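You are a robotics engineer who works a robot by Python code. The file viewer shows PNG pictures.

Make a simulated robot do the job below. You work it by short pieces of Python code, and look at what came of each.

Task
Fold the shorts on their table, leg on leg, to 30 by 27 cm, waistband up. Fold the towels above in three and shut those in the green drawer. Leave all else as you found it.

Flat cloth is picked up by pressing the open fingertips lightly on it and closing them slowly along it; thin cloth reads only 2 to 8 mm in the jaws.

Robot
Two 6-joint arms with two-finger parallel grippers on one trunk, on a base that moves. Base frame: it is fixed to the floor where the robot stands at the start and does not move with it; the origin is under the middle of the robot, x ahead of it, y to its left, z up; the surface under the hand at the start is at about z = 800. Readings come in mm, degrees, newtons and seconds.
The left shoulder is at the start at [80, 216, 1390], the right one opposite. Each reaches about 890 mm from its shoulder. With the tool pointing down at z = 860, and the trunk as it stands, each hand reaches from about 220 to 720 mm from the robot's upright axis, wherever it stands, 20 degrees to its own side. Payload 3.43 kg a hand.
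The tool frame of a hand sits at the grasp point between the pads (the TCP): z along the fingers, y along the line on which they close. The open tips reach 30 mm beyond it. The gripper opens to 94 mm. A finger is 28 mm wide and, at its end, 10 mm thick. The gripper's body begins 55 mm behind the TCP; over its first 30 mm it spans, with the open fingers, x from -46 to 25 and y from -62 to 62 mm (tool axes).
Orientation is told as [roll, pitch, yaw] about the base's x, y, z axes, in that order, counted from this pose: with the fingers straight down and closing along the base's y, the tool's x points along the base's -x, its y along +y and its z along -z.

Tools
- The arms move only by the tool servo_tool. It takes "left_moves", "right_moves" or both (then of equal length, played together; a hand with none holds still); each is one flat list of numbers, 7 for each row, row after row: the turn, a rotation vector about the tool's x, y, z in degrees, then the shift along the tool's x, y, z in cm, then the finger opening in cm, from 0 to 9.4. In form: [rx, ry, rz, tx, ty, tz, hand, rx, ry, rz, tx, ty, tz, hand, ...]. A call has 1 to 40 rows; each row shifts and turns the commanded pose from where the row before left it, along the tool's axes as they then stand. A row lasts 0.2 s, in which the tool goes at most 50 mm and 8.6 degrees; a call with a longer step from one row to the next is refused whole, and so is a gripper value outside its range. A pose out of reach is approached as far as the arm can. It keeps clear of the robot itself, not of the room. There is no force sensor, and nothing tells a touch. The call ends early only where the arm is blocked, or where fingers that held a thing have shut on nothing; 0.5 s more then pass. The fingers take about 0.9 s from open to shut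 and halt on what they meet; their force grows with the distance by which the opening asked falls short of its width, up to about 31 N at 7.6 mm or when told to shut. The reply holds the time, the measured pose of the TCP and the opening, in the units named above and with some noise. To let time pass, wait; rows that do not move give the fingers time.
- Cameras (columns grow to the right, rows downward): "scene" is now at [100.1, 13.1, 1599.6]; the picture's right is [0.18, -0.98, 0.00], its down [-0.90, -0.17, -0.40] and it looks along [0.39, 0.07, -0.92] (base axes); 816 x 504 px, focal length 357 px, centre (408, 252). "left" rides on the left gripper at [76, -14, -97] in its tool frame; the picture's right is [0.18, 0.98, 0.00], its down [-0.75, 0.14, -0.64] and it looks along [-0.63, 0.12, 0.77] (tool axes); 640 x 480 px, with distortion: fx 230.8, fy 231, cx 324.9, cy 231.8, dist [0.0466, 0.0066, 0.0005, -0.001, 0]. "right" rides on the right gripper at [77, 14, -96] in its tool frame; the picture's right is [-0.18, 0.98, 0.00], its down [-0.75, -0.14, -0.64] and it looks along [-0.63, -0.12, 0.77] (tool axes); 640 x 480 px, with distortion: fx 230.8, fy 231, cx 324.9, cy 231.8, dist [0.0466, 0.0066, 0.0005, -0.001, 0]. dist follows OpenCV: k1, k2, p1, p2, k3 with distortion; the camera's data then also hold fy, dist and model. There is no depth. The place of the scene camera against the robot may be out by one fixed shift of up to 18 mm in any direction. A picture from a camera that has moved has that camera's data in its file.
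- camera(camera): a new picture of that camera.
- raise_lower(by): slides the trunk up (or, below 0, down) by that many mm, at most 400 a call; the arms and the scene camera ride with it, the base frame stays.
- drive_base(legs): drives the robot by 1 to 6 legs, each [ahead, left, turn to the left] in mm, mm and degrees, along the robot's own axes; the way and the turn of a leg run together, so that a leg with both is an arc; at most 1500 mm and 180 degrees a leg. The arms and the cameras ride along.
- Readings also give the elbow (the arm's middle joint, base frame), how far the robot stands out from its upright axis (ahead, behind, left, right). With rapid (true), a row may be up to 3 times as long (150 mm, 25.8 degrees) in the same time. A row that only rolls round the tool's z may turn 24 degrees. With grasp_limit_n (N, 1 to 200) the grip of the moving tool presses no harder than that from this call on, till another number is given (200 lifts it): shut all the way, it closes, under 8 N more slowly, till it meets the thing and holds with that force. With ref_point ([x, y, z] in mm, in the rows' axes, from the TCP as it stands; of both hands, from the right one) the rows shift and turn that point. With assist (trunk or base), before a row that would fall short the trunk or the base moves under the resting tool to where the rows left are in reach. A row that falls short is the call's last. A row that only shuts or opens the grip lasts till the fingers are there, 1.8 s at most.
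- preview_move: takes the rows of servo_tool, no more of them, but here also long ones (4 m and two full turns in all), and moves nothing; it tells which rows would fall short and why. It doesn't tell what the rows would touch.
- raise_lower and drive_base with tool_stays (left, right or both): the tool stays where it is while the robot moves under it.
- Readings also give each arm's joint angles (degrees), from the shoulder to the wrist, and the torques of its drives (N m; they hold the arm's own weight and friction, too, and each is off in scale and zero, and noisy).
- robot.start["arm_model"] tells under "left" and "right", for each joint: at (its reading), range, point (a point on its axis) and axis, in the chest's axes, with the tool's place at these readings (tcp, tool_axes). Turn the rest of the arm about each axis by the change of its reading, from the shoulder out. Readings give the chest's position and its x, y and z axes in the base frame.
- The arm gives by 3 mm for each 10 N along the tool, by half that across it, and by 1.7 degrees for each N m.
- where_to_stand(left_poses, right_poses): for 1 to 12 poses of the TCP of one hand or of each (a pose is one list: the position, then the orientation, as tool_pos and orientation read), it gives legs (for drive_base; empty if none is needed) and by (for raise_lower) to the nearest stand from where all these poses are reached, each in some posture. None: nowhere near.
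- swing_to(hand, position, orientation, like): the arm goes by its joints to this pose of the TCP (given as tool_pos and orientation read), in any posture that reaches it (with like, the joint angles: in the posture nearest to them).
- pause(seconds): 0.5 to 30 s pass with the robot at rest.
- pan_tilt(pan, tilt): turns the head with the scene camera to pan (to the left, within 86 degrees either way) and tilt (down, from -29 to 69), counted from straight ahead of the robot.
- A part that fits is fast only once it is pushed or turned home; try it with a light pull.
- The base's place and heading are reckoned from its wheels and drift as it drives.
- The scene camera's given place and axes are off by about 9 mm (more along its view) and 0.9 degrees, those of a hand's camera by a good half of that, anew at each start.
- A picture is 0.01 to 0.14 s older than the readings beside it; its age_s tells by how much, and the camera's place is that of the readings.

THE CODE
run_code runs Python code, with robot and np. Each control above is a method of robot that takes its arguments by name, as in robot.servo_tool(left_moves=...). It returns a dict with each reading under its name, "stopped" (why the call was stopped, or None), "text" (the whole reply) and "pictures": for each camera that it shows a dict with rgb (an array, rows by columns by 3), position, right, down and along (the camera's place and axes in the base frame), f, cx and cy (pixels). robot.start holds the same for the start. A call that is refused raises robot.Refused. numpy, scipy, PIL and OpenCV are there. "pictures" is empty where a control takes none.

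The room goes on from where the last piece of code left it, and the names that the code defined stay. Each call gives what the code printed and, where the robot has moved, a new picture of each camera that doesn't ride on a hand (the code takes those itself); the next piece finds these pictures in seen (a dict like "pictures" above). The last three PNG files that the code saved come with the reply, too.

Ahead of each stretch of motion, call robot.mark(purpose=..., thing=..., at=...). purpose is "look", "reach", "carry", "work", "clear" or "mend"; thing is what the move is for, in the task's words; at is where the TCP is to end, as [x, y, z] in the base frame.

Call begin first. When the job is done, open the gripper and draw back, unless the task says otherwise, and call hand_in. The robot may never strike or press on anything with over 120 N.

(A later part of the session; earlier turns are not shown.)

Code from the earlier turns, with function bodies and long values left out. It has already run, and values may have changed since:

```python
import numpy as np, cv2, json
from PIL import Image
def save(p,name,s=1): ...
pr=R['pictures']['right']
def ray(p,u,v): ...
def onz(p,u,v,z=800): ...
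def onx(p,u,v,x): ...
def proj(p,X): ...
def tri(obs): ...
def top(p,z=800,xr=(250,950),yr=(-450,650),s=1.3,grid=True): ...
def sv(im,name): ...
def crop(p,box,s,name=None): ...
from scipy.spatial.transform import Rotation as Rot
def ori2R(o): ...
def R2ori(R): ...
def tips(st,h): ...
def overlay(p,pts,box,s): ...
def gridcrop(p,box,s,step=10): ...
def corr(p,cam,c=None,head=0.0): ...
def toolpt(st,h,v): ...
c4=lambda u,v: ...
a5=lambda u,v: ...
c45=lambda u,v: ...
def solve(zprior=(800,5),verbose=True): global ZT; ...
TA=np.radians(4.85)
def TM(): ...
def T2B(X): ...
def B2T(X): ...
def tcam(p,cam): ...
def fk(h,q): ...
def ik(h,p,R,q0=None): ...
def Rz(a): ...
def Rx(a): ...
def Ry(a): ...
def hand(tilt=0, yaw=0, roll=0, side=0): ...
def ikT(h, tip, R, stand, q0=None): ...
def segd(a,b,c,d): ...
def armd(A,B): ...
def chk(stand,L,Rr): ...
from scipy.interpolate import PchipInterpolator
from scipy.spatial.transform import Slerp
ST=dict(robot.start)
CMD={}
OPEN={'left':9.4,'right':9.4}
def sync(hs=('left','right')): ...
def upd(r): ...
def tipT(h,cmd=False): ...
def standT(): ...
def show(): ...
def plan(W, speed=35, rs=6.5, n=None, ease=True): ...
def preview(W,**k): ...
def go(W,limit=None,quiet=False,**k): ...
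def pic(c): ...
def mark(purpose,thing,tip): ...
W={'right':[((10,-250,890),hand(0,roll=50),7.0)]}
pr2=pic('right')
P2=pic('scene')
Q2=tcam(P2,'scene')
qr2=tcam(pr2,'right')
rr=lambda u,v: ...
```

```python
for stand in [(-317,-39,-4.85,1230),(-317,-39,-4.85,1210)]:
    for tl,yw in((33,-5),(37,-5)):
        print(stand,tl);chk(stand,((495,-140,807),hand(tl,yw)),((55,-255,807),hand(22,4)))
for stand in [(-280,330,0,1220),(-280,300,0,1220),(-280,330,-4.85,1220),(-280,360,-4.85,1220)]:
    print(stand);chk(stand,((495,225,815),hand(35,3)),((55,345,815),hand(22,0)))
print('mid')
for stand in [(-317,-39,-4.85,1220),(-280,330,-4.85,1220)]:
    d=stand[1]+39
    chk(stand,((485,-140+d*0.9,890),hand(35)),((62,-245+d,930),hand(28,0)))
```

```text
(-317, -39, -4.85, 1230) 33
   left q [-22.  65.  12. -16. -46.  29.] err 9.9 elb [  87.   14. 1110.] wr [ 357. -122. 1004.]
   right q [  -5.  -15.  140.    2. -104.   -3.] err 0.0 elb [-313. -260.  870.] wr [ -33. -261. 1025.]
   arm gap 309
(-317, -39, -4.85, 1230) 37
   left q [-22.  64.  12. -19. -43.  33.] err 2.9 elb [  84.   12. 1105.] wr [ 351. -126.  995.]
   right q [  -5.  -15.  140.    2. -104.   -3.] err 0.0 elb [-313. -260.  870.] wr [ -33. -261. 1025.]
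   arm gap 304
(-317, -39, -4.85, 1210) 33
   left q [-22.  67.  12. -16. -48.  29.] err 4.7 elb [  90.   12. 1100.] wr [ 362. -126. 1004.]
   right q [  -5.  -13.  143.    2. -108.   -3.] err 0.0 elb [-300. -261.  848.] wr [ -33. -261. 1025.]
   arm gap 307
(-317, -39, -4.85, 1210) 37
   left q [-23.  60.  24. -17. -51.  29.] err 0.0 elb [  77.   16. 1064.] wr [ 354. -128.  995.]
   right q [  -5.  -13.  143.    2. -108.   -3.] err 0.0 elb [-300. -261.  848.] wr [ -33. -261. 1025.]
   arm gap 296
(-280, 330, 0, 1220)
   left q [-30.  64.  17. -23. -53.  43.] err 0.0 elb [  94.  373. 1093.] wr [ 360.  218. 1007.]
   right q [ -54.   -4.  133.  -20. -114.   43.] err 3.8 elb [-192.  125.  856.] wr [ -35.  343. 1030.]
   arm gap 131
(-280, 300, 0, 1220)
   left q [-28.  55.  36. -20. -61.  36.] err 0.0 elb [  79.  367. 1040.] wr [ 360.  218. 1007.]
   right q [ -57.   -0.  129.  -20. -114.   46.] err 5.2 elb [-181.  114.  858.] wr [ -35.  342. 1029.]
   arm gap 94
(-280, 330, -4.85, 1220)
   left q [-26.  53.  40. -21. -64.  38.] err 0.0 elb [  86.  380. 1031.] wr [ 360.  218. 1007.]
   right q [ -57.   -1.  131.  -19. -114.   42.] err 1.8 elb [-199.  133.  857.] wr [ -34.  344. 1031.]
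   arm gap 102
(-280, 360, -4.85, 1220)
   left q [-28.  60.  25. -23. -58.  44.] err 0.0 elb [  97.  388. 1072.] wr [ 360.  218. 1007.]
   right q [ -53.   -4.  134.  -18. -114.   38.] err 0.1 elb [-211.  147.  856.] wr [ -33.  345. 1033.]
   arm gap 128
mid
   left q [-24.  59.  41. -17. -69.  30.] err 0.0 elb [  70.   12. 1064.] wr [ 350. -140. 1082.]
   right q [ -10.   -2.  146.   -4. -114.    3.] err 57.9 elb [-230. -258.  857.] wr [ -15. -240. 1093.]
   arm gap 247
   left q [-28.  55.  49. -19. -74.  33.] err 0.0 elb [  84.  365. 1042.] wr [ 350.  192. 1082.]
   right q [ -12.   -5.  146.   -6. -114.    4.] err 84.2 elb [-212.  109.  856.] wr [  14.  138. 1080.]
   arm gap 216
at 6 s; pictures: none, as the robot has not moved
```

```python
def ikfast(h,tip,R,stand):
    # closed form, approximate: returns joints, elbow, wrist
    sg=1 if h=='left' else -1
    M=Rz(stand[2]);o=np.array([stand[0],stand[1],stand[3]])
    w=M.T@(np.array(tip,float)-235.3*R[:,2]-o);z=M.T@R[:,2];s=np.array([79.7,215.7*sg,0.2]);d=w-s
    az=np.arctan2(d[1],d[0]);r=np.hypot(d[0],d[1]);D=np.linalg.norm(d);a,b=364.3,318.0
    if D>a+b-0.01 or D<60: return None
    A=np.arccos((a*a+D*D-b*b)/(2*a*D));el=np.arctan2(d[2],r)-A
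    e=s+a*np.array([np.cos(el)*np.cos(az),np.cos(el)*np.sin(az),np.sin(el)])
    f=(w-e)/b;bend=np.degrees(np.arccos(np.clip((e-s)@f/a,-1,1)))
    wp=np.degrees(np.arccos(np.clip(f@z,-1,1)))
    P=np.array([s,s,e,e,w,w,w+205*z])@M.T+o
    return dict(q1=np.degrees(az)*sg,q2=90+np.degrees(el),q4=bend+12,bend=bend,wp=wp,P=P,D=D)
for h,tip,R in(('left',(495,220,815),hand(32)),('right',(55,335,815),hand(25))):
    st=(-290,300,-4.85,1250);k=ikfast(h,tip,R,st);print({a:np.round(b) for a,b in k.items() if a!='P'},ikT(h,tip,R,st)[0].round())
```

```text
{'q1': np.float64(-22.0), 'q2': np.float64(62.0), 'q4': np.float64(29.0), 'bend': np.float64(17.0), 'wp': np.float64(51.0), 'D': np.float64(675.0)} [-22.  55.  31. -17. -58.  32.]
{'q1': np.float64(-59.0), 'q2': np.float64(5.0), 'q4': np.float64(123.0), 'bend': np.float64(111.0), 'wp': np.float64(100.0), 'D': np.float64(386.0)} [ -59.   -1.  124.  -21. -106.   45.]
at 6 s; pictures: none, as the robot has not moved
```

```python
import itertools
def okk(k): return k is not None and k['D']<672 and k['bend']<131 and k['wp']<105 and k['q1']>-55 and k['q2']>-60
res=[]
for hd,ub,cz,v0 in itertools.product((-4.85,-12,-20),(-317,-290,-265),(1230,1270,1310,1350,1389),(-39,-90)):
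    front=250*np.cos(np.radians(hd))+210*abs(np.sin(np.radians(hd)))
    if ub+front>0: continue
    for tl in (30,35):
        s0=(ub,v0,hd,cz)
        a=ikfast('left',(495,-140,807),hand(tl,-5),s0);b=ikfast('right',(55,-255,807),hand(18,4),s0)
        c=ikfast('left',(490,-90,880),hand(tl+3),s0);d=ikfast('right',(75,-110,930),hand(28,0),s0)
        if not all(map(okk,(a,b,c,d))): continue
        for dv in (200,250,300,350):
            s1=(ub,v0+dv,hd,cz)
            e=ikfast('left',(495,225,815),hand(tl,3),s1);f=ikfast('right',(55,345,815),hand(20,0),s1)
            if not all(map(okk,(e,f))): continue
            res.append((round(armd(e['P'],f['P'])),hd,ub,cz,v0,tl,dv,round(a['D']),round(e['D']),round(f['q1']),round(d['bend']),round(d['wp']),round(f['wp'])))
res.sort(reverse=True)
for r in res[:45]: print(r)
print(len(res))
```

```text
0
at 6 s; pictures: none, as the robot has not moved
```

```python
def bad(k):
    if k is None: return 50
    return max(k['D']-672,k['bend']-131,k['wp']-105,-55-k['q1'],-60-k['q2'])
res=[]
for hd,ub,cz,v0 in itertools.product((-4.85,-12,-20),(-317,-290,-265),(1230,1270,1310,1350,1389),(-39,-90)):
    front=250*np.cos(np.radians(hd))+210*abs(np.sin(np.radians(hd)))
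    if ub+front>0: continue
    for tl in (30,35):
        s0=(ub,v0,hd,cz)
        a=ikfast('left',(495,-140,807),hand(tl,-5),s0);b=ikfast('right',(55,-255,807),hand(20,4),s0)
        c=ikfast('left',(490,-90,880),hand(tl+3),s0);d=ikfast('right',(75,-110,910),hand(32,0),s0)
        for dv in (200,250,300,350):
            s1=(ub,v0+dv,hd,cz)
            e=ikfast('left',(495,225,815),hand(tl,3),s1);f=ikfast('right',(55,345,815),hand(25,0),s1)
            B=[round(bad(k)) for k in(a,b,c,d,e,f)]
            if max(B)<20: res.append((max(B),round(armd(e['P'],f['P'])),hd,ub,cz,v0,tl,dv,B))
res.sort(key=lambda r:(max(r[0],0),-r[1]))
for r in res[:40]: print(r)
print(len(res))
```

```text
(5, 116, -12, -317, 1230, -39, 30, 350, [4, -4, -34, 5, 2, 5])
(5, 95, -12, -317, 1230, -39, 35, 350, [-8, -4, -38, 5, -9, 5])
(7, 133, -12, -317, 1270, -39, 35, 350, [7, -13, -43, -4, 5, 5])
(7, 84, -4.85, -317, 1230, -90, 35, 350, [-1, -5, -40, 7, -3, 5])
(8, 146, -12, -290, 1310, -39, 35, 350, [3, -15, -41, -6, 1, 8])
(8, 129, -4.85, -290, 1230, -39, 30, 350, [8, 0, -35, 8, 6, 4])
(8, 128, -12, -290, 1270, -39, 30, 350, [-4, -9, -35, -2, -7, 8])
(8, 111, -12, -290, 1270, -39, 35, 350, [-15, -9, -39, -2, -16, 8])
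(8, 105, -4.85, -290, 1230, -39, 35, 350, [-3, 0, -34, 8, -4, 4])
(8, 104, -12, -290, 1230, -39, 30, 350, [-19, -4, -30, 6, -21, 8])
(8, 92, -12, -290, 1230, -39, 35, 350, [-30, -4, -33, 6, -31, 8])
(9, 155, -20, -317, 1310, -39, 30, 350, [5, -20, -41, -4, 2, 9])
(9, 147, -4.85, -290, 1310, -90, 35, 350, [8, -13, -39, -2, 6, 9])
(9, 130, -20, -317, 1310, -39, 35, 350, [-4, -20, -45, -4, -6, 9])
(9, 121, -4.85, -290, 1270, -90, 30, 350, [2, -7, -38, 1, -1, 9])
(9, 115, -20, -317, 1270, -39, 30, 350, [-11, -12, -35, -4, -14, 9])
(9, 98, -20, -317, 1270, -39, 35, 350, [-22, -12, -39, -4, -24, 9])
(9, 97, -4.85, -290, 1270, -90, 35, 350, [-9, -7, -39, 1, -11, 9])
(9, 91, -20, -317, 1230, -39, 30, 350, [-26, -4, -29, 3, -28, 9])
(9, 90, -12, -317, 1270, -39, 35, 300, [7, -13, -43, -4, -14, 9])
(9, 87, -4.85, -290, 1230, -39, 30, 300, [8, 0, -35, 8, -15, 9])
(9, 86, -4.85, -290, 1230, -90, 30, 350, [-13, -1, -32, 9, -15, 9])
(9, 80, -20, -317, 1230, -39, 35, 350, [-37, -4, -33, 3, -39, 9])
(9, 79, -12, -317, 1230, -39, 30, 300, [4, -4, -34, 5, -18, 9])
(9, 70, -4.85, -290, 1230, -39, 35, 300, [-3, 0, -34, 8, -26, 9])
(9, 69, -4.85, -290, 1230, -90, 35, 350, [-24, -1, -36, 9, -26, 9])
(9, 62, -12, -317, 1230, -39, 35, 300, [-8, -4, -38, 5, -29, 9])
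(9, 54, -4.85, -317, 1230, -90, 35, 300, [-1, -5, -40, 7, -20, 9])
(10, 135, -12, -317, 1310, -90, 35, 350, [5, -20, -47, -1, 2, 10])
(10, 113, -12, -317, 1270, -90, 30, 350, [-2, -12, -38, -1, -4, 10])
(10, 90, -12, -317, 1270, -90, 35, 350, [-12, -12, -41, -1, -15, 10])
(10, 78, -12, -317, 1230, -90, 30, 350, [-16, -4, -32, 5, -19, 10])
(10, 62, -12, -317, 1230, -90, 35, 350, [-28, -4, -36, 5, -30, 10])
(12, 61, -4.85, -290, 1230, -39, 30, 250, [8, 0, -35, 8, -32, 12])
(12, 49, -4.85, -317, 1230, -90, 35, 250, [-1, -5, -40, 7, -33, 12])
(12, 44, -4.85, -290, 1230, -39, 35, 250, [-3, 0, -34, 8, -40, 12])
(13, 154, -12, -290, 1350, -90, 35, 350, [3, -23, -46, 2, 0, 13])
(13, 129, -12, -290, 1310, -90, 30, 350, [-8, -16, -40, 2, -11, 13])
(13, 109, -4.85, -290, 1310, -90, 35, 300, [8, -13, -39, -2, -11, 13])
(13, 109, -12, -290, 1310, -39, 35, 300, [3, -15, -41, -6, -19, 13])
122
at 6 s; pictures: none, as the robot has not moved
```

```python
def prev_rel(seq):
    # seq: list of (stand,{hand:(tip,R)}); previews the same poses relative to the chest
    cur=standT();rows={h:[] for h in seq[0][1]};last={h:CMD[h] for h in rows}
    for st,d in seq:
        M=Rz(cur[2])@Rz(st[2]).T
        for h in rows:
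            tip,R=d[h];t=M@(np.array(tip,float)-[st[0],st[1],st[3]])+[cur[0],cur[1],cur[3]]
            Rn=TM()@M@R;pn=T2B(t)-30*Rn[:,2];p,Rp=last[h]
            rows[h]+=[*np.degrees(Rot.from_matrix(Rp.T@Rn).as_rotvec()),*(Rp.T@(pn-p)/10),OPEN[h]];last[h]=(pn,Rn)
    print(robot.preview_move(**{h+'_moves':[float(v) for v in rows[h]] for h in rows})['text'][:900])
for s0,dv in [((-290,-39,-12,1290),330),((-275,-39,-4.85,1275),330),((-290,-39,-12,1290),370)]:
    s1=(s0[0],s0[1]+dv,s0[2],s0[3]);print(s0,dv)
    seq=[(s0,{'left':((495,-140,807),hand(35,-5)),'right':((55,-255,807),hand(22,4))}),
     (s0,{'left':((490,-120,870),hand(36)),'right':((75,-130,910),hand(32))}),
     (s1,{'left':((495,220,830),hand(36,3)),'right':((60,300,870),hand(32))}),
     (s1,{'left':((495,225,815),hand(35,3)),'right':((55,345,815),hand(27))})]
    prev_rel(seq)
    for st,d in seq: chk(st,d['left'],d['right'])
```

```text
(-290, -39, -12, 1290) 330
right hand would fall short: row 3, 4 (row 3: the arm would meet the robot's body; short by 26.0 mm and 0.0 degrees; no clear posture reaches the last pose from here; it does with the base 0.0 mm ahead and 100.0 to the left; it does with the tool turned by [7.0, 12.0, 5.0] degrees about the base axes; with assist the robot looks for a place from which the rows are in reach)
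   left q [-16.  46.  39. -16. -53.  29.] err 0.0 elb [  85.   20. 1065.] wr [ 361. -128.  999.]
   right q [-13. -19. 132.   1. -91.  -2.] err 0.0 elb [-340. -269.  935.] wr [ -33. -261. 1025.]
   arm gap 303
   left q [-16.  42.  58. -17. -68.  30.] err 0.0 elb [  70.   30. 1044.] wr [ 352. -120. 1060.]
   right q [ -45.   -8.  140.  -17. -103.   25.] err 0.0 elb [-268. -274.  926.] wr [ -50. -130. 1109.]
   arm gap 171
   left q [-15.  43.  49. -20. -61.  35.] err 0.0 elb [  74.  360. 1048.] wr [ 357.  213. 1020.]
   right q [ -63.   -3.  126.  -25. -101.   41.] err 0.0 elb [-245.   78.  926.] wr [ -65.  300. 1069.]
   arm gap 122
   left q [-15.  43.  46. -19. -59.  36.] err 0.0 elb [  78.  361. 1051.] wr [ 360.  218. 1007.]
   right q [-66.   1. 113. -22. -97.  48.] err 0.0 elb [-231.   98.  928.] wr [ -52.  345. 1024.]
   arm gap 117
(-275, -39, -4.85, 1275) 330
right hand would fall short: row 2, 3, 4 (row 2: joint 3 at its end (1 is at the shoulder); short by 41.0 mm and 3.0 degrees; no clear posture reaches the last pose from here; it does with the base 0.0 mm ahead and 100.0 to the left; it does with the tool turned by [9.0, 11.0, 5.0] degrees about the base axes; with assist the robot looks for a place from which the rows are in reach)
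   left q [-24.  51.  32. -17. -52.  31.] err 0.0 elb [  89.   22. 1075.] wr [ 361. -128.  999.]
   right q [ -5. -26. 139.   2. -91.  -4.] err 0.0 elb [-339. -260.  933.] wr [ -33. -261. 1025.]
   arm gap 308
   left q [-24.  45.  54. -18. -68.  31.] err 0.0 elb [  72.   33. 1047.] wr [ 352. -120. 1060.]
   right q [ -44.  -12.  146.  -21. -108.   28.] err 4.7 elb [-244. -285.  913.] wr [ -46. -126. 1107.]
   arm gap 172
   left q [-23.  46.  44. -20. -61.  36.] err 0.0 elb [  77.  363. 1052.] wr [ 357.  213. 1020.]
   right q [ -62.   -6.  133.  -28. -106.   45.] err 0.0 elb [-215.   67.  911.] wr [ -65.  300. 1069.]
   arm gap 127
   left q [-23.  47.  41. -20. -59.  37.] err 0.0 elb [  80.  364. 1056.] wr [ 360.  218. 1007.]
   right q [ -64.   -3.  120.  -24. -102.   51.] err 0.0 elb [-203.   87.  911.] wr [ -52.  345. 1024.]
   arm gap 120
(-290, -39, -12, 1290) 370
right hand would fall short: row 4 (row 4: the arm would meet the robot's body; short by 39.0 mm and 2.0 degrees; no clear posture reaches the last pose from here; it does with the base 0.0 mm ahead and 100.0 to the left; it does with the tool turned by [-3.0, 15.0, 0.0] degrees about the base axes; with assist the robot looks for a place from which the rows are in reach)
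   left q [-16.  46.  39. -16. -53.  29.] err 0.0 elb [  85.   20. 1065.] wr [ 361. -128.  999.]
   right q [-13. -19. 132.   1. -91.  -2.] err 0.0 elb [-340. -269.  935.] wr [ -33. -261. 1025.]
   arm gap 303
   left q [-16.  42.  58. -17. -68.  30.] err 0.0 elb [  70.   30. 1044.] wr [ 352. -120. 1060.]
   right q [ -45.   -8.  140.  -17. -103.   25.] err 0.0 elb [-268. -274.  926.] wr [ -50. -130. 1109.]
   arm gap 171
   left q [-19.  48.  38. -23. -57.  41.] err 0.0 elb [  87.  374. 1078.] wr [ 357.  213. 1020.]
   right q [-58.  -8. 131. -23. -99.  37.] err 0.0 elb [-264.   96.  926.] wr [ -65.  300. 1069.]
   arm gap 152
   left q [-18.  50.  33. -23. -55.  42.] err 0.0 elb [  92.  374. 1084.] wr [ 360.  218. 1007.]
   right q [-62.  -4. 118. -20. -96.  44.] err 0.0 elb [-249.  113.  926.] wr [ -52.  345. 1024.]
   arm gap 148
at 6 s; pictures: scene
```

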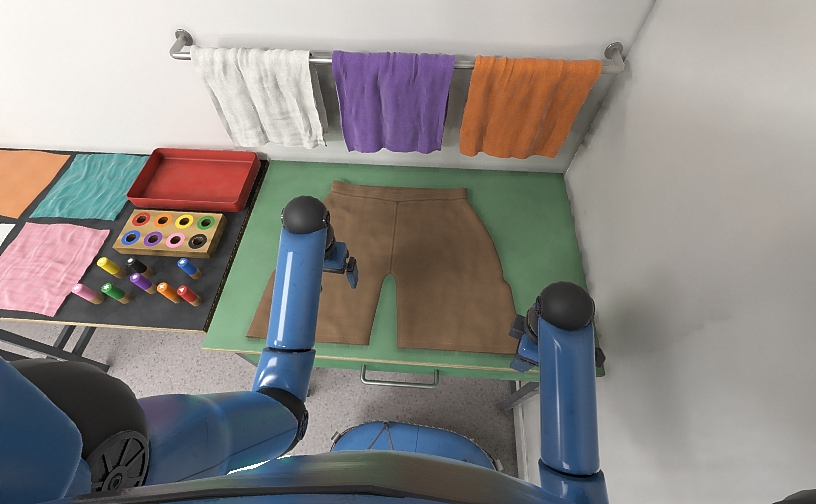

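```python
s0=(-272,-45,-4.85,1285);s1=(-272,255,-4.85,1285);s2=(-272,360,-4.85,1285)
seq=[(s0,{'left':((492,-140,807),hand(35,-5)),'right':((55,-255,807),hand(20,4))}),
     (s0,{'left':((488,-115,875),hand(36)),'right':((100,-190,915),hand(30))}),
     (s2,{'left':((488,185,875),hand(36,0,side=-15)),'right':((100,215,915),hand(30))}),
     (s2,{'left':((492,215,840),hand(36,3,side=-18)),'right':((65,310,860),hand(25))}),
     (s2,{'left':((492,225,818),hand(36,3,side=-18)),'right':((55,345,818),hand(20))})]
prev_rel(seq)
for st,d in seq: chk(st,d['left'],d['right'])
chk(s2,((488,185,875),hand(36)),None)
```

```text
right hand would fall short: row 2, 3 (row 2: joint 3 at its end (1 is at the shoulder); short by 17.0 mm and 1.0 degrees; another posture of the arm reaches the last pose; with assist the robot looks for a place from which the rows are in reach)
   left q [-24.  48.  35. -17. -52.  30.] err 0.0 elb [  85.   21. 1072.] wr [ 358. -128.  999.]
   right q [ -7. -25. 138.   1. -92.  -2.] err 0.0 elb [-333. -271.  942.] wr [ -25. -261. 1028.]
   arm gap 300
   left q [-23.  43.  57. -17. -68.  30.] err 0.0 elb [  68.   34. 1046.] wr [ 350. -115. 1065.]
   right q [ -27.  -12.  146.  -11. -106.   16.] err 5.9 elb [-249. -282.  923.] wr [ -12. -187. 1116.]
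   arm gap 210
   left q [-28.  50.  42. -10. -55.  40.] err 0.0 elb [  81.  405. 1083.] wr [ 350.  234. 1059.]
   right q [ -27.  -12.  146.  -11. -106.   16.] err 5.9 elb [-249.  123.  923.] wr [ -12.  218. 1116.]
   arm gap 188
   left q [-25.  47.  42.  -8. -50.  42.] err 0.0 elb [  76.  424. 1063.] wr [ 351.  266. 1021.]
   right q [ -49.  -12.  136.  -18. -105.   37.] err 0.0 elb [-237.  113.  923.] wr [ -34.  310. 1073.]
   arm gap 149
   left q [-24.  46.  39.  -8. -46.  41.] err 0.0 elb [  77.  429. 1061.] wr [351. 276. 999.]
   right q [ -53.   -9.  127.  -15. -104.   43.] err 0.0 elb [-224.  124.  921.] wr [ -25.  345. 1039.]
   arm gap 132
   left q [-31.  65.  12. -27. -50.  48.] err 1.3 elb [ 104.  365. 1168.] wr [ 349.  186. 1065.]
at 6 s; pictures: scene
```

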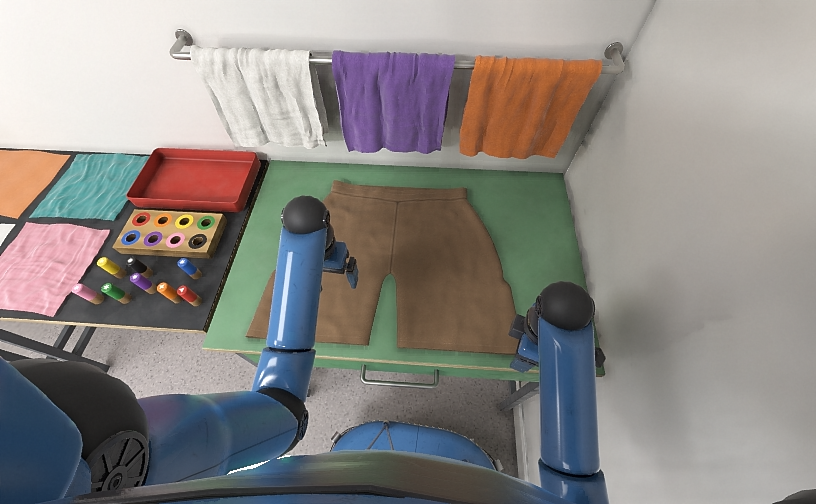

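```python
mark('reach','shorts, right waist corner and right hem corner',(470,-142,850))
go({'left':[((350,-85,885),hand(35,-5),5.0)],'right':[((12,-254,875),hand(20,4),5.0)]})
upd(robot.raise_lower(by=-90,tool_stays='both'))
upd(robot.drive_base(legs=[[45,0,0]]));sync();show()
go({'left':[((478,-142,850),hand(35,-5),5.0)],'right':[((55,-258,850),hand(20,4),5.0)]})
pl3=pic('left');pr3=pic('right');P3=pic('scene')
def hv(p,s=1.5): return np.array(Image.fromarray(p['rgb']).rotate(180).resize((int(640*s),int(480*s)),Image.BICUBIC))
sv(np.hstack([hv(pl3,1.25),hv(pr3,1.25)]),'a.png')
sv(top(tcam(P3,'scene'),z=803,xr=(-60,640),yr=(-500,550)),'t.png')
```

```text
left tip [349.8 -85.6 884.7] d [-0.2 -0.6 -0.3] dang 0.3 open 49.0 q [-24.3, 23.0, 0.0, 74.9, -14.6, -66.1, 26.2] tq [0.45, 12.98, -0.03, 7.6, -0.08, 0.48, -0.01]
right tip [  12.3 -253.7  874.8] d [ 0.3  0.3 -0.2] dang 0.1 open 51.1 q [-5.4, -27.0, 0.0, 131.9, 1.1, -84.9, -3.3] tq [1.08, 1.25, -1.31, 6.48, 0.17, 0.45, 0.09]
stand [-317.1  -39.    -4.9 1389.4] out [680.0, 330.0, 310.0, 300.0] t 9.3
left tip [395.7 -90.1 884.9] d [0. 0. 0.] dang 0.0 open 49.0 q [-24.3, 25.4, 0.0, 87.6, -13.5, -80.7, 22.4] tq [0.18, 14.06, -0.17, 6.85, -0.15, 0.53, -0.02]
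right tip [  57.6 -258.4  874.4] d [0. 0. 0.] dang 0.0 open 51.1 q [-5.3, -21.7, 0.0, 145.5, 1.2, -103.8, -3.1] tq [0.91, 1.89, -1.43, 5.86, 0.15, 0.42, 0.14]
stand [-267.5  -44.8   -4.8 1299.7] out [680.0, 370.0, 310.0, 300.0] t 12.9
left tip [ 477.5 -141.9  850. ] d [-0.5  0.1  0. ] dang 0.1 open 49.0 q [-24.9, 42.9, 0.0, 50.8, -15.9, -62.2, 28.3] tq [0.64, 17.74, -0.13, 7.2, -0.05, 0.49, -0.06]
right tip [  54.4 -258.1  849.9] d [-0.6 -0.1 -0.1] dang 0.2 open 51.1 q [-5.4, -24.4, 0.0, 142.4, 1.1, -98.0, -3.1] tq [1.34, 1.55, -1.42, 5.86, 0.22, 0.44, 0.09]
stand [-267.8  -44.8   -4.8 1299.7] out [760.0, 370.0, 310.0, 300.0] t 14.4
at 14 s; pictures: scene, a.png, t.png
```

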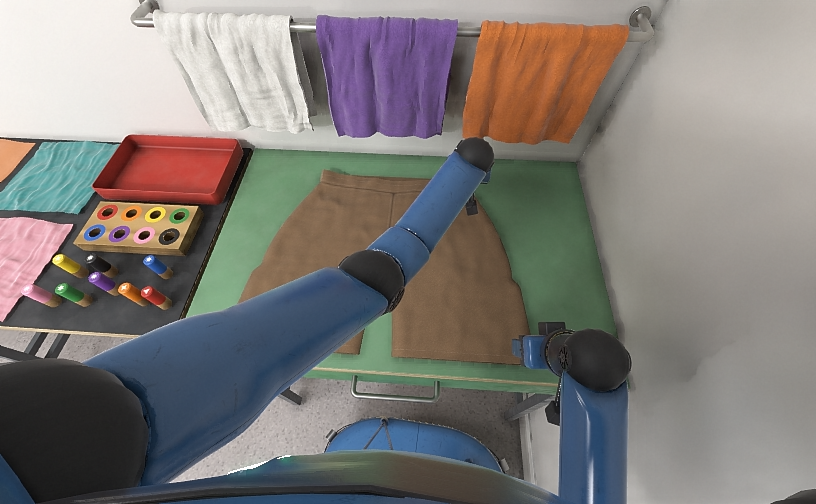

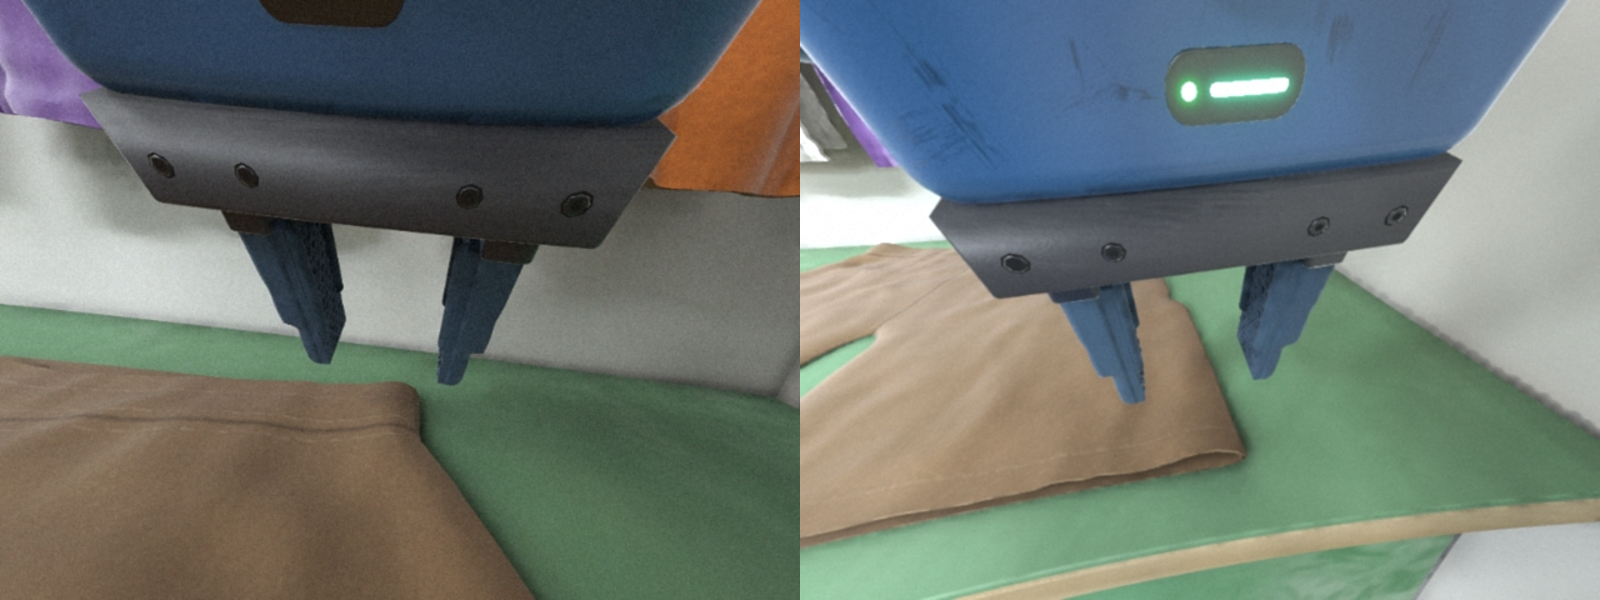

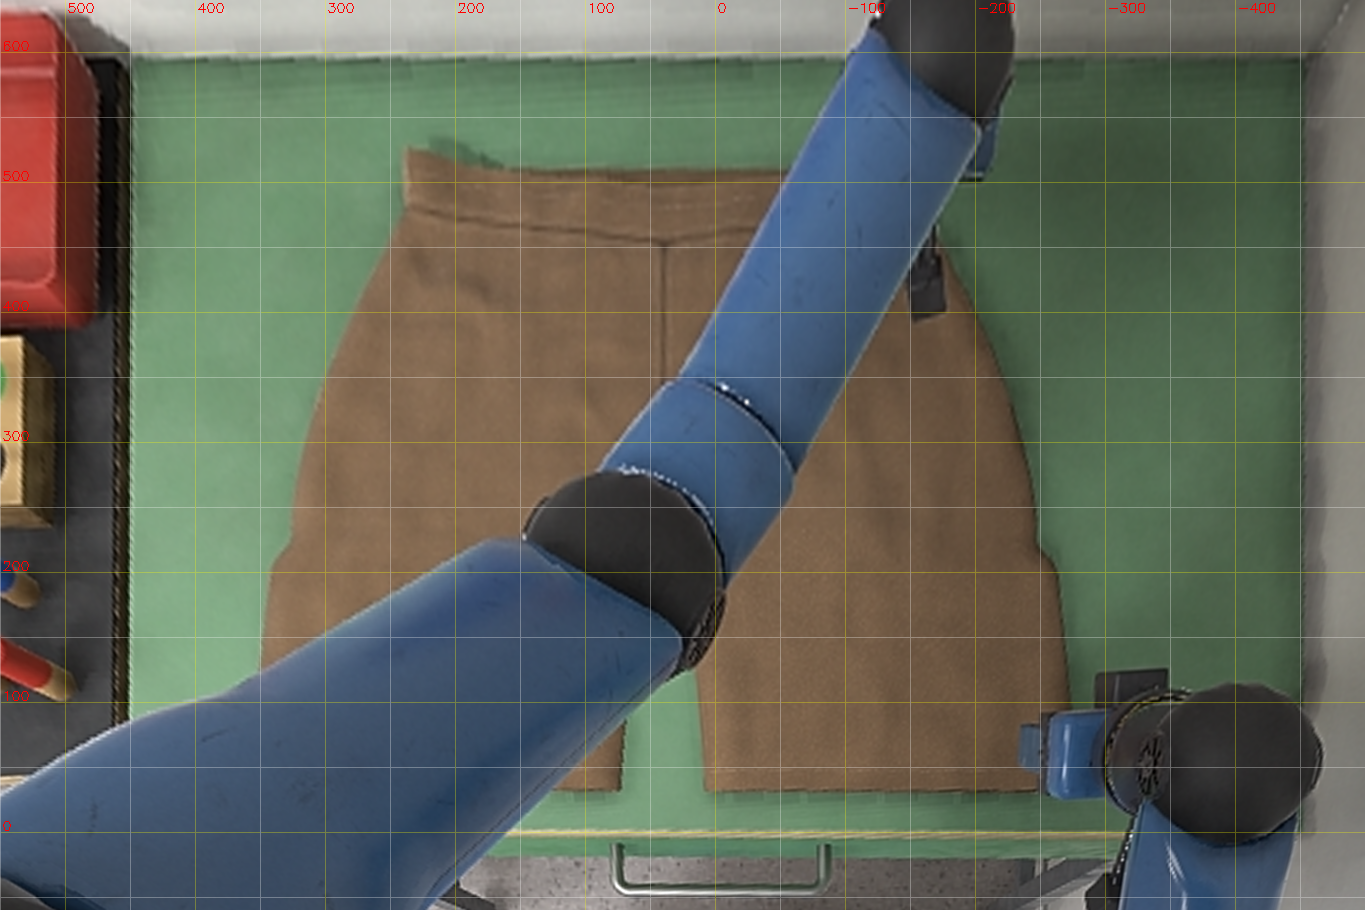

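```python
ql3=tcam(pl3,'left');qr3=tcam(pr3,'right')
a=top(ql3,z=803,xr=(400,620),yr=(-260,-40),s=3.5);b=top(qr3,z=803,xr=(-30,190),yr=(-360,-140),s=3.5)
sv(np.hstack([a,b]),'a.png')
r125=lambda u,v:(640-u/1.25,480-v/1.25)
print('hem corner',tri([(qr3,*r125(1246-800,456)),(qr2,*rr(703,709))]))
print('bump',tri([(qr3,*r125(1188-800,308)),(qr2,*rr(925,527)),(tcam(pr,'right'),*c4(620,62))]))
print('table edge',[onz(qr3,*r125(u-800,v),800).round(1) for u,v in[(1000,569),(1300,521),(1590,499)]],[onz(qr2,*rr(u,v),800).round(1) for u,v in[(537,570),(742,950)]])
print('back edge',[onz(ql3,*r125(u,v),800).round(1) for u,v in[(10,306),(380,348),(700,384)]])
print('waist',[onz(ql3,*r125(u,v),z).round(1) for u,v,z in[(421,442,802),(419,392,810),(400,382,815)]])
sv(np.hstack([gridcrop(pl3,(240,90,420,230),4.5),gridcrop(pr3,(240,70,420,210),4.5)]),'b.png')
```

```text
hem corner (array([  31.99192514, -278.35552076,  806.07097899]), [array([0.4, 0.4]), array([ 0.1, -0.4])])
bump (array([ 198.83593423, -263.92571865,  800.49548983]), [array([ 0.3, -0.3]), array([-2.1, -0. ]), array([ 0.7, -1.6])])
table edge [array([   6.5, -170.4,  800. ]), array([   4.1, -294.5,  800. ]), array([   1.4, -413.9,  800. ])] [array([ 2.000e-01, -1.764e+02,  8.000e+02]), array([   1.3, -339.8,  800. ])]
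back edge [array([591.9, 200.7, 800. ]), array([ 593.8, -129.3,  800. ]), array([ 606.2, -411.4,  800. ])]
waist [array([ 475.6, -164.1,  802. ]), array([ 509.9, -162.7,  810. ]), array([ 510.2, -150.2,  815. ])]
at 14 s; pictures: a.png, b.png
```

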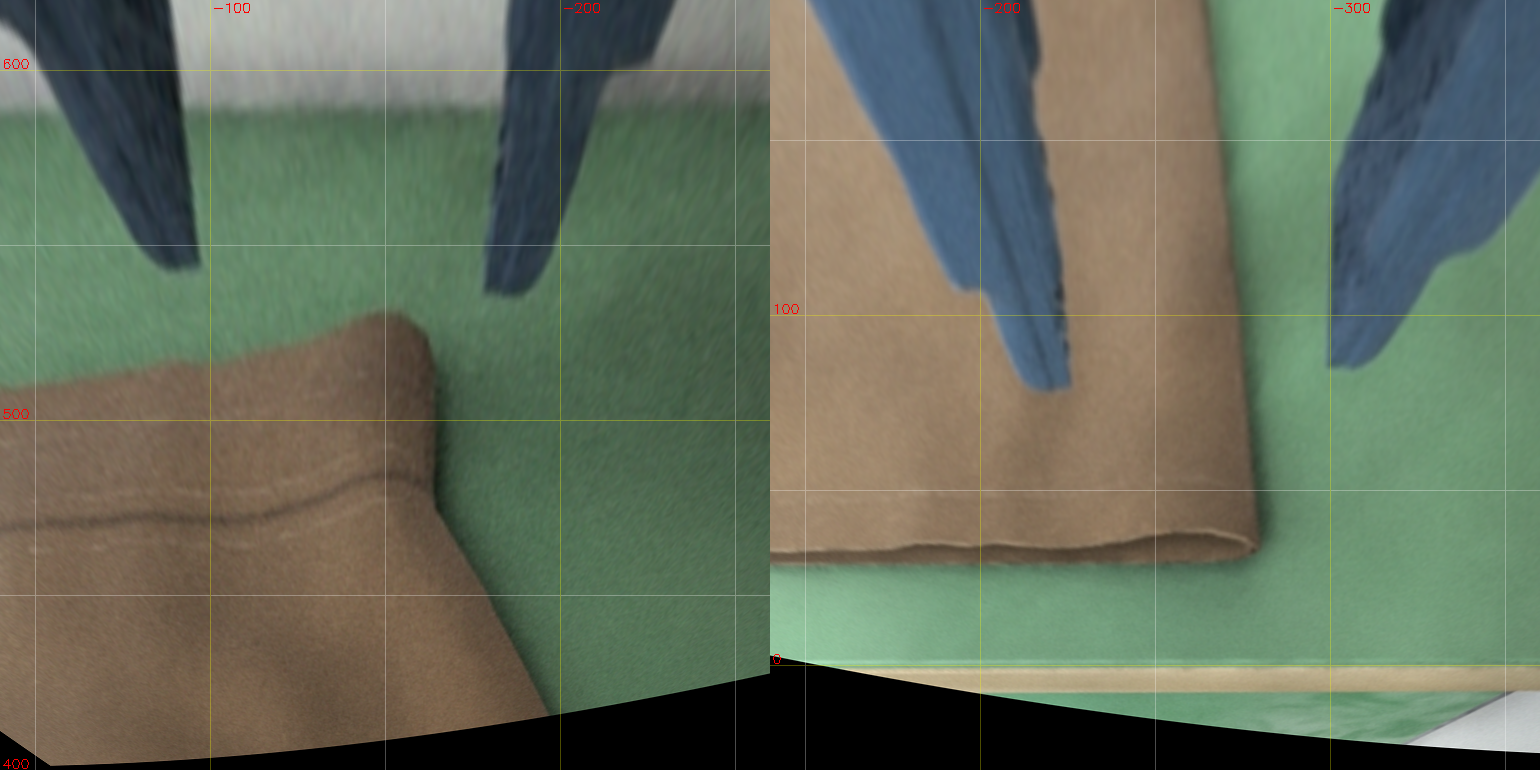

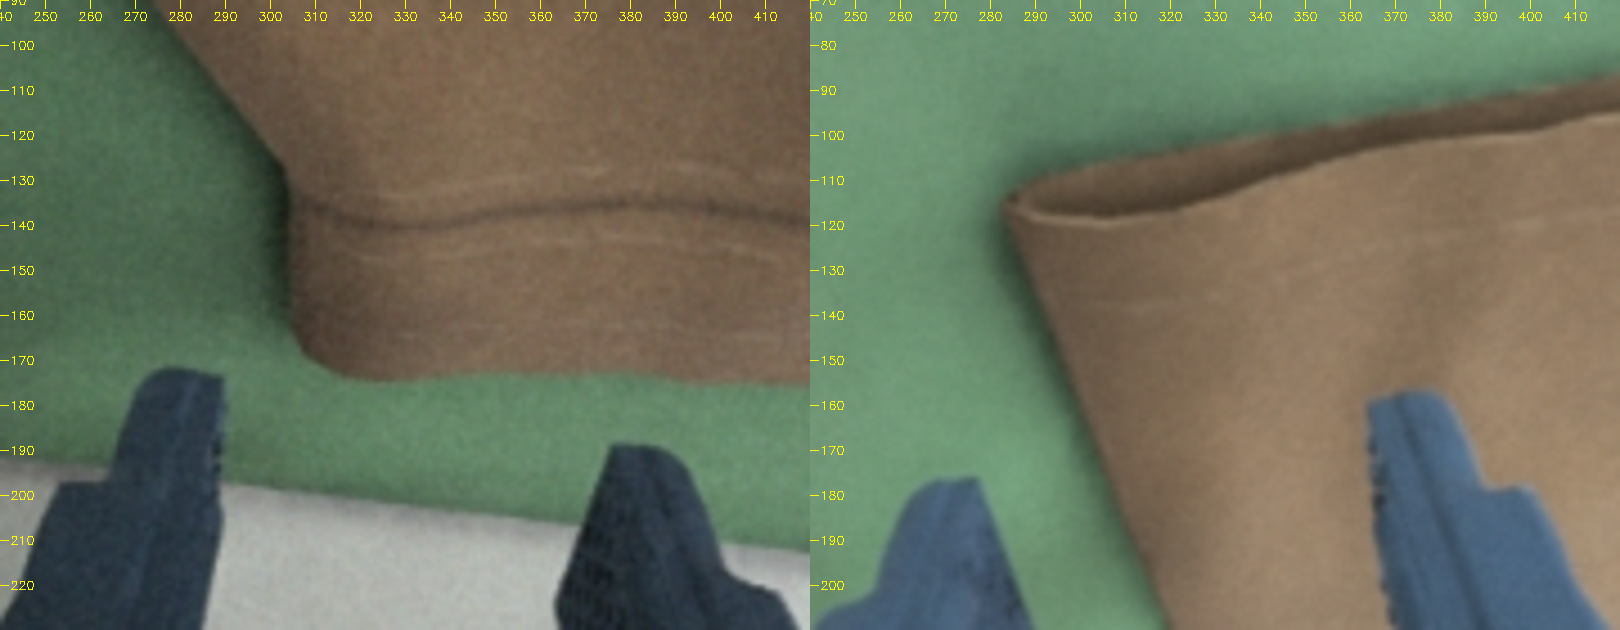

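```python
mark('reach','shorts, right waist corner and right hem corner',(493,-144,809))
go({'left':[((493,-144,813),hand(35,-3),5.0)],'right':[((55,-257,810),hand(20,4),5.0)]},speed=18)
go({'left':[((493,-144,809.5),None)],'right':[((55,-257,806.3),None)]},n=1)
a=pic('left');b=pic('right');show()
sv(np.hstack([hv(a,2.5)[400:1100,400:1200],hv(b,2.5)[400:1100,400:1200]]),'a.png')
```

```text
left tip [ 493.1 -144.   813.7] d [ 0.1 -0.   0.7] dang 0.2 open 49.0 q [-24.7, 50.5, 0.0, 29.6, -19.7, -49.9, 35.3] tq [0.48, 18.76, 0.13, 6.87, -0.14, 0.43, -0.07]
right tip [  54.7 -257.4  810. ] d [-0.3 -0.4  0. ] dang 0.1 open 51.1 q [-5.7, -26.7, 0.0, 136.2, 1.0, -89.5, -3.0] tq [1.24, 0.52, -1.42, 6.47, 0.17, 0.55, 0.1]
stand [-267.8  -44.8   -4.8 1299.7] out [780.0, 370.0, 310.0, 300.0] t 15.6
left tip [ 492.9 -144.   811.1] d [-0.1  0.   1.6] dang 0.2 open 49.0 q [-24.7, 51.3, 0.0, 27.5, -20.1, -48.7, 35.9] tq [0.1, 17.76, 0.09, 5.09, -0.04, 0.38, 0.1]
right tip [  54.4 -257.3  807.1] d [-0.6 -0.3  0.8] dang 0.1 open 51.1 q [-5.7, -26.7, 0.0, 135.7, 1.1, -88.9, -3.1] tq [1.04, 0.25, -1.36, 6.43, 0.18, 0.35, 0.12]
stand [-267.8  -44.8   -4.8 1299.8] out [780.0, 370.0, 310.0, 300.0] t 16.1
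left tip [ 492.9 -144.   811.1] d [-0.1  0.   1.6] dang 0.2 open 49.0 q [-24.7, 51.3, 0.0, 27.5, -20.1, -48.7, 35.9] tq [0.1, 17.76, 0.09, 5.09, -0.04, 0.38, 0.1]
right tip [  54.4 -257.3  807.1] d [-0.6 -0.3  0.8] dang 0.1 open 51.1 q [-5.7, -26.7, 0.0, 135.7, 1.1, -88.9, -3.1] tq [1.04, 0.25, -1.36, 6.43, 0.18, 0.35, 0.12]
stand [-267.8  -44.8   -4.8 1299.8] out [780.0, 370.0, 310.0, 300.0] t 16.1
at 16 s; pictures: scene, a.png
```

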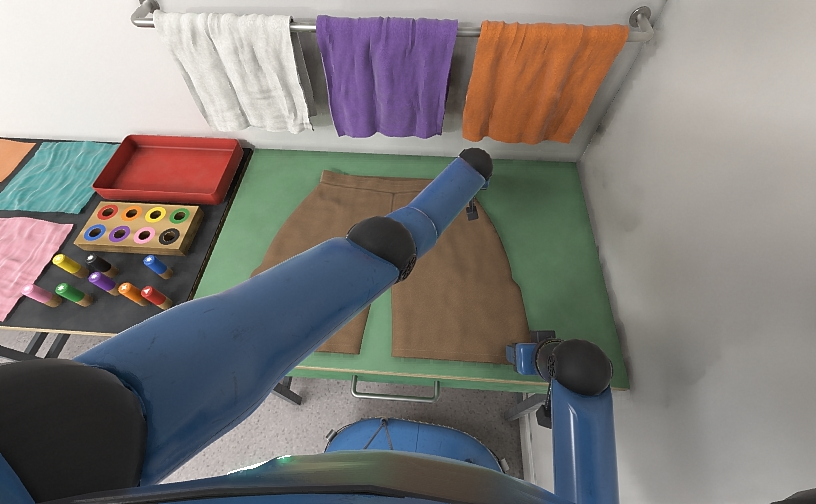

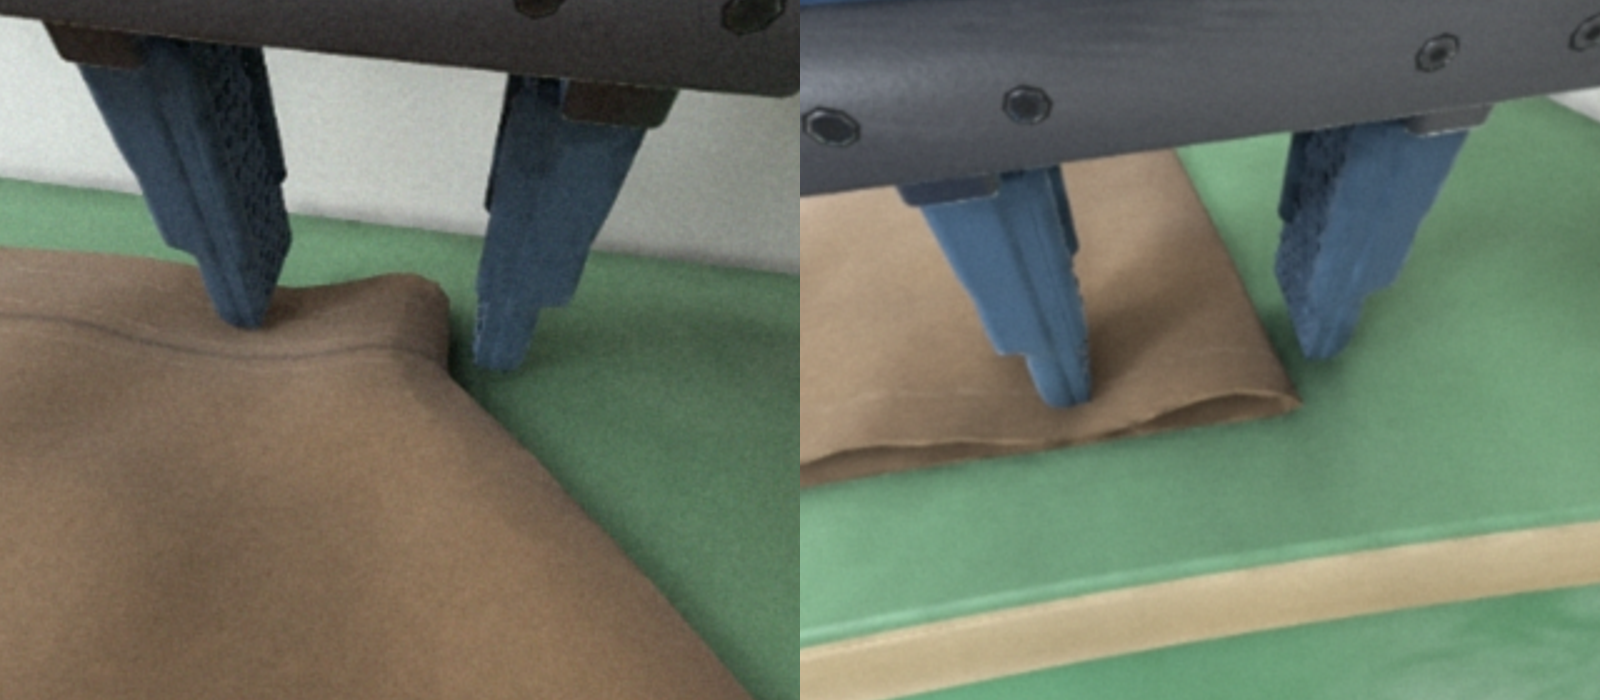

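```python
def rowsgo(D,limit=None,quiet=False):
    # D: hand -> list of (tip,R,open): exactly one row each
    kw={};last={}
    for h,L in D.items():
        p,R=CMD[h];rw=[]
        for t,Rt,o in L:
            Rn=R if Rt is None else TM()@Rt;pn=T2B(t)-30*Rn[:,2]
            rw+=[*np.degrees(Rot.from_matrix(R.T@Rn).as_rotvec()),*(R.T@(pn-p)/10),o];p,R=pn,Rn
        kw[h+'_moves']=[float(v) for v in rw];last[h]=((p,R),o)
    if limit: kw['grasp_limit_n']=limit
    r=upd(robot.servo_tool(**kw))
    for h in D: CMD[h],OPEN[h]=last[h]
    if r.get('stopped'): print(r['text'][:400]);sync(list(D))
    if not quiet: show()
    return r
def pinch(shifts,n=7,limit=None,dz=0):
    D={}
    for h,sft in shifts.items():
        t,R=tipT(h,True);o0=OPEN[h];os=list(np.linspace(o0,1.5,n+1)[1:])+[0,0,0,0]
        fr=[0]+[(o0-o)/o0 for o in os[:-1]]
        D[h]=[(t+np.array(sft,float)*f+[0,0,dz],None,o) for f,o in zip(fr,os)]
    return rowsgo(D,limit=limit)
def hh(name='a.png',box=(400,1100,400,1200),s=2.5):
    global HL,HR
    HL=pic('left');HR=pic('right')
    sv(np.hstack([hv(p,s)[box[0]:box[1],box[2]:box[3]] for p in(HL,HR)]),name)
mark('work','pinch the right edge of the shorts',(493,-126,809))
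pinch({'left':(0,17,0),'right':(-1,17,0)})
hh()
```

```text
left tip [ 491.9 -127.9  811.7] d [-1.1 -0.9  2.2] dang 0.2 open 5.9 q [-23.4, 47.1, 0.0, 35.8, -18.0, -52.1, 32.4] tq [1.4, 16.95, 0.18, 5.85, -0.34, 0.25, -0.04]
right tip [  52.7 -239.9  808.4] d [-1.3  0.1  2.1] dang 0.4 open 7.1 q [-11.4, -26.9, 0.0, 136.0, -1.1, -88.8, 2.5] tq [0.65, -0.72, -1.4, 4.75, 0.31, -0.08, 0.13]
stand [-267.9  -44.9   -4.8 1299.7] out [780.0, 370.0, 310.0, 300.0] t 18.8
at 19 s; pictures: scene, a.png
```

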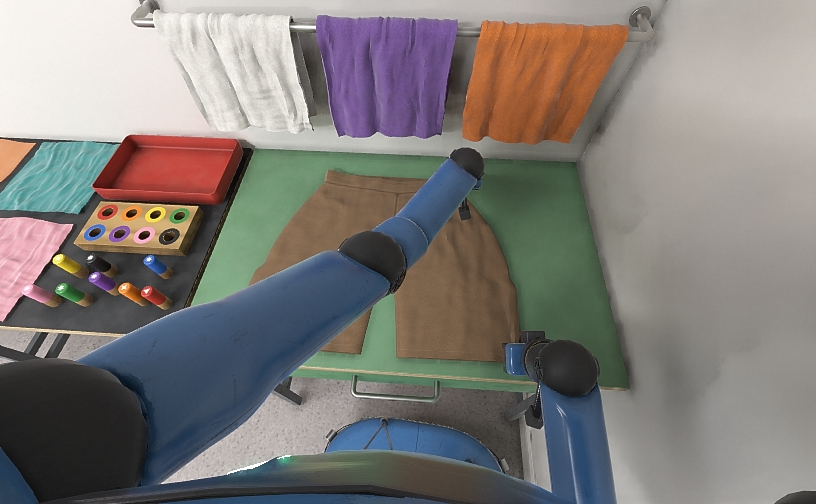

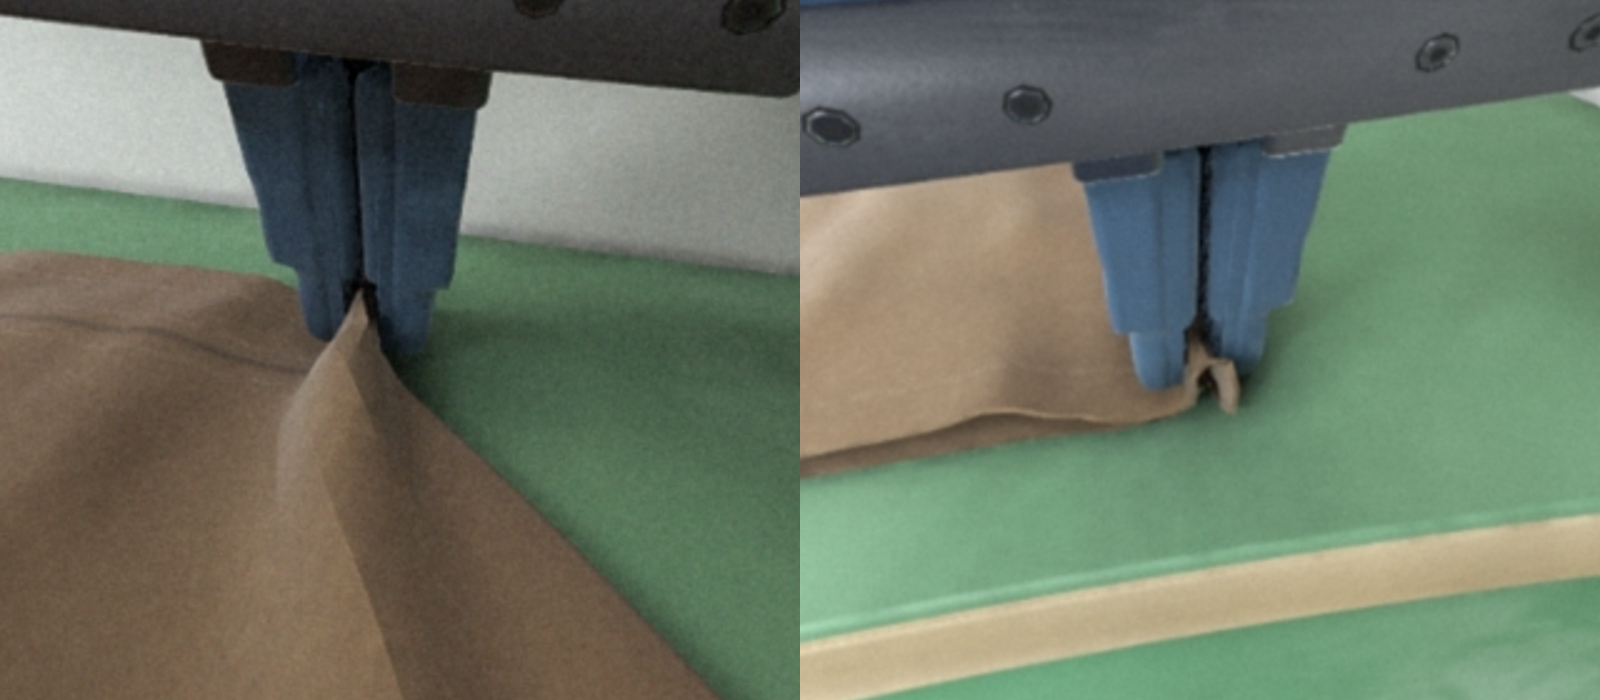

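```python
P4=pic('scene');t4=top(tcam(P4,'scene'),z=803,xr=(-60,640),yr=(-500,550));sv(t4,'t0.png')
mark('work','fold the shorts leg on leg',(488,-100,880))
W={'left':[((491,-121,845),None),((488,-95,885),hand(36,0))],'right':[((68,-228,860),hand(22,3)),((105,-190,912),hand(26,0))]}
preview(W,speed=22)
go(W,speed=22)
hh()
```

```text
8 rows: every row is in reach
left tip [487.2 -94.5 885.4] d [-0.8  0.5  0.4] dang 0.2 open 5.6 q [-21.6, 40.2, 0.0, 61.6, -16.5, -69.4, 28.0] tq [0.35, 18.13, -0.04, 7.09, -0.27, 0.66, -0.02]
right tip [ 104.7 -190.1  911.7] d [-0.3 -0.1 -0.3] dang 0.4 open 6.5 q [-24.6, -11.6, 0.0, 143.8, -8.9, -107.6, 14.8] tq [1.31, 4.22, -1.37, 5.38, 0.09, 0.66, 0.1]
stand [-267.8  -44.8   -4.8 1299.7] out [770.0, 370.0, 310.0, 310.0] t 20.8
at 21 s; pictures: scene, t0.png, a.png
```

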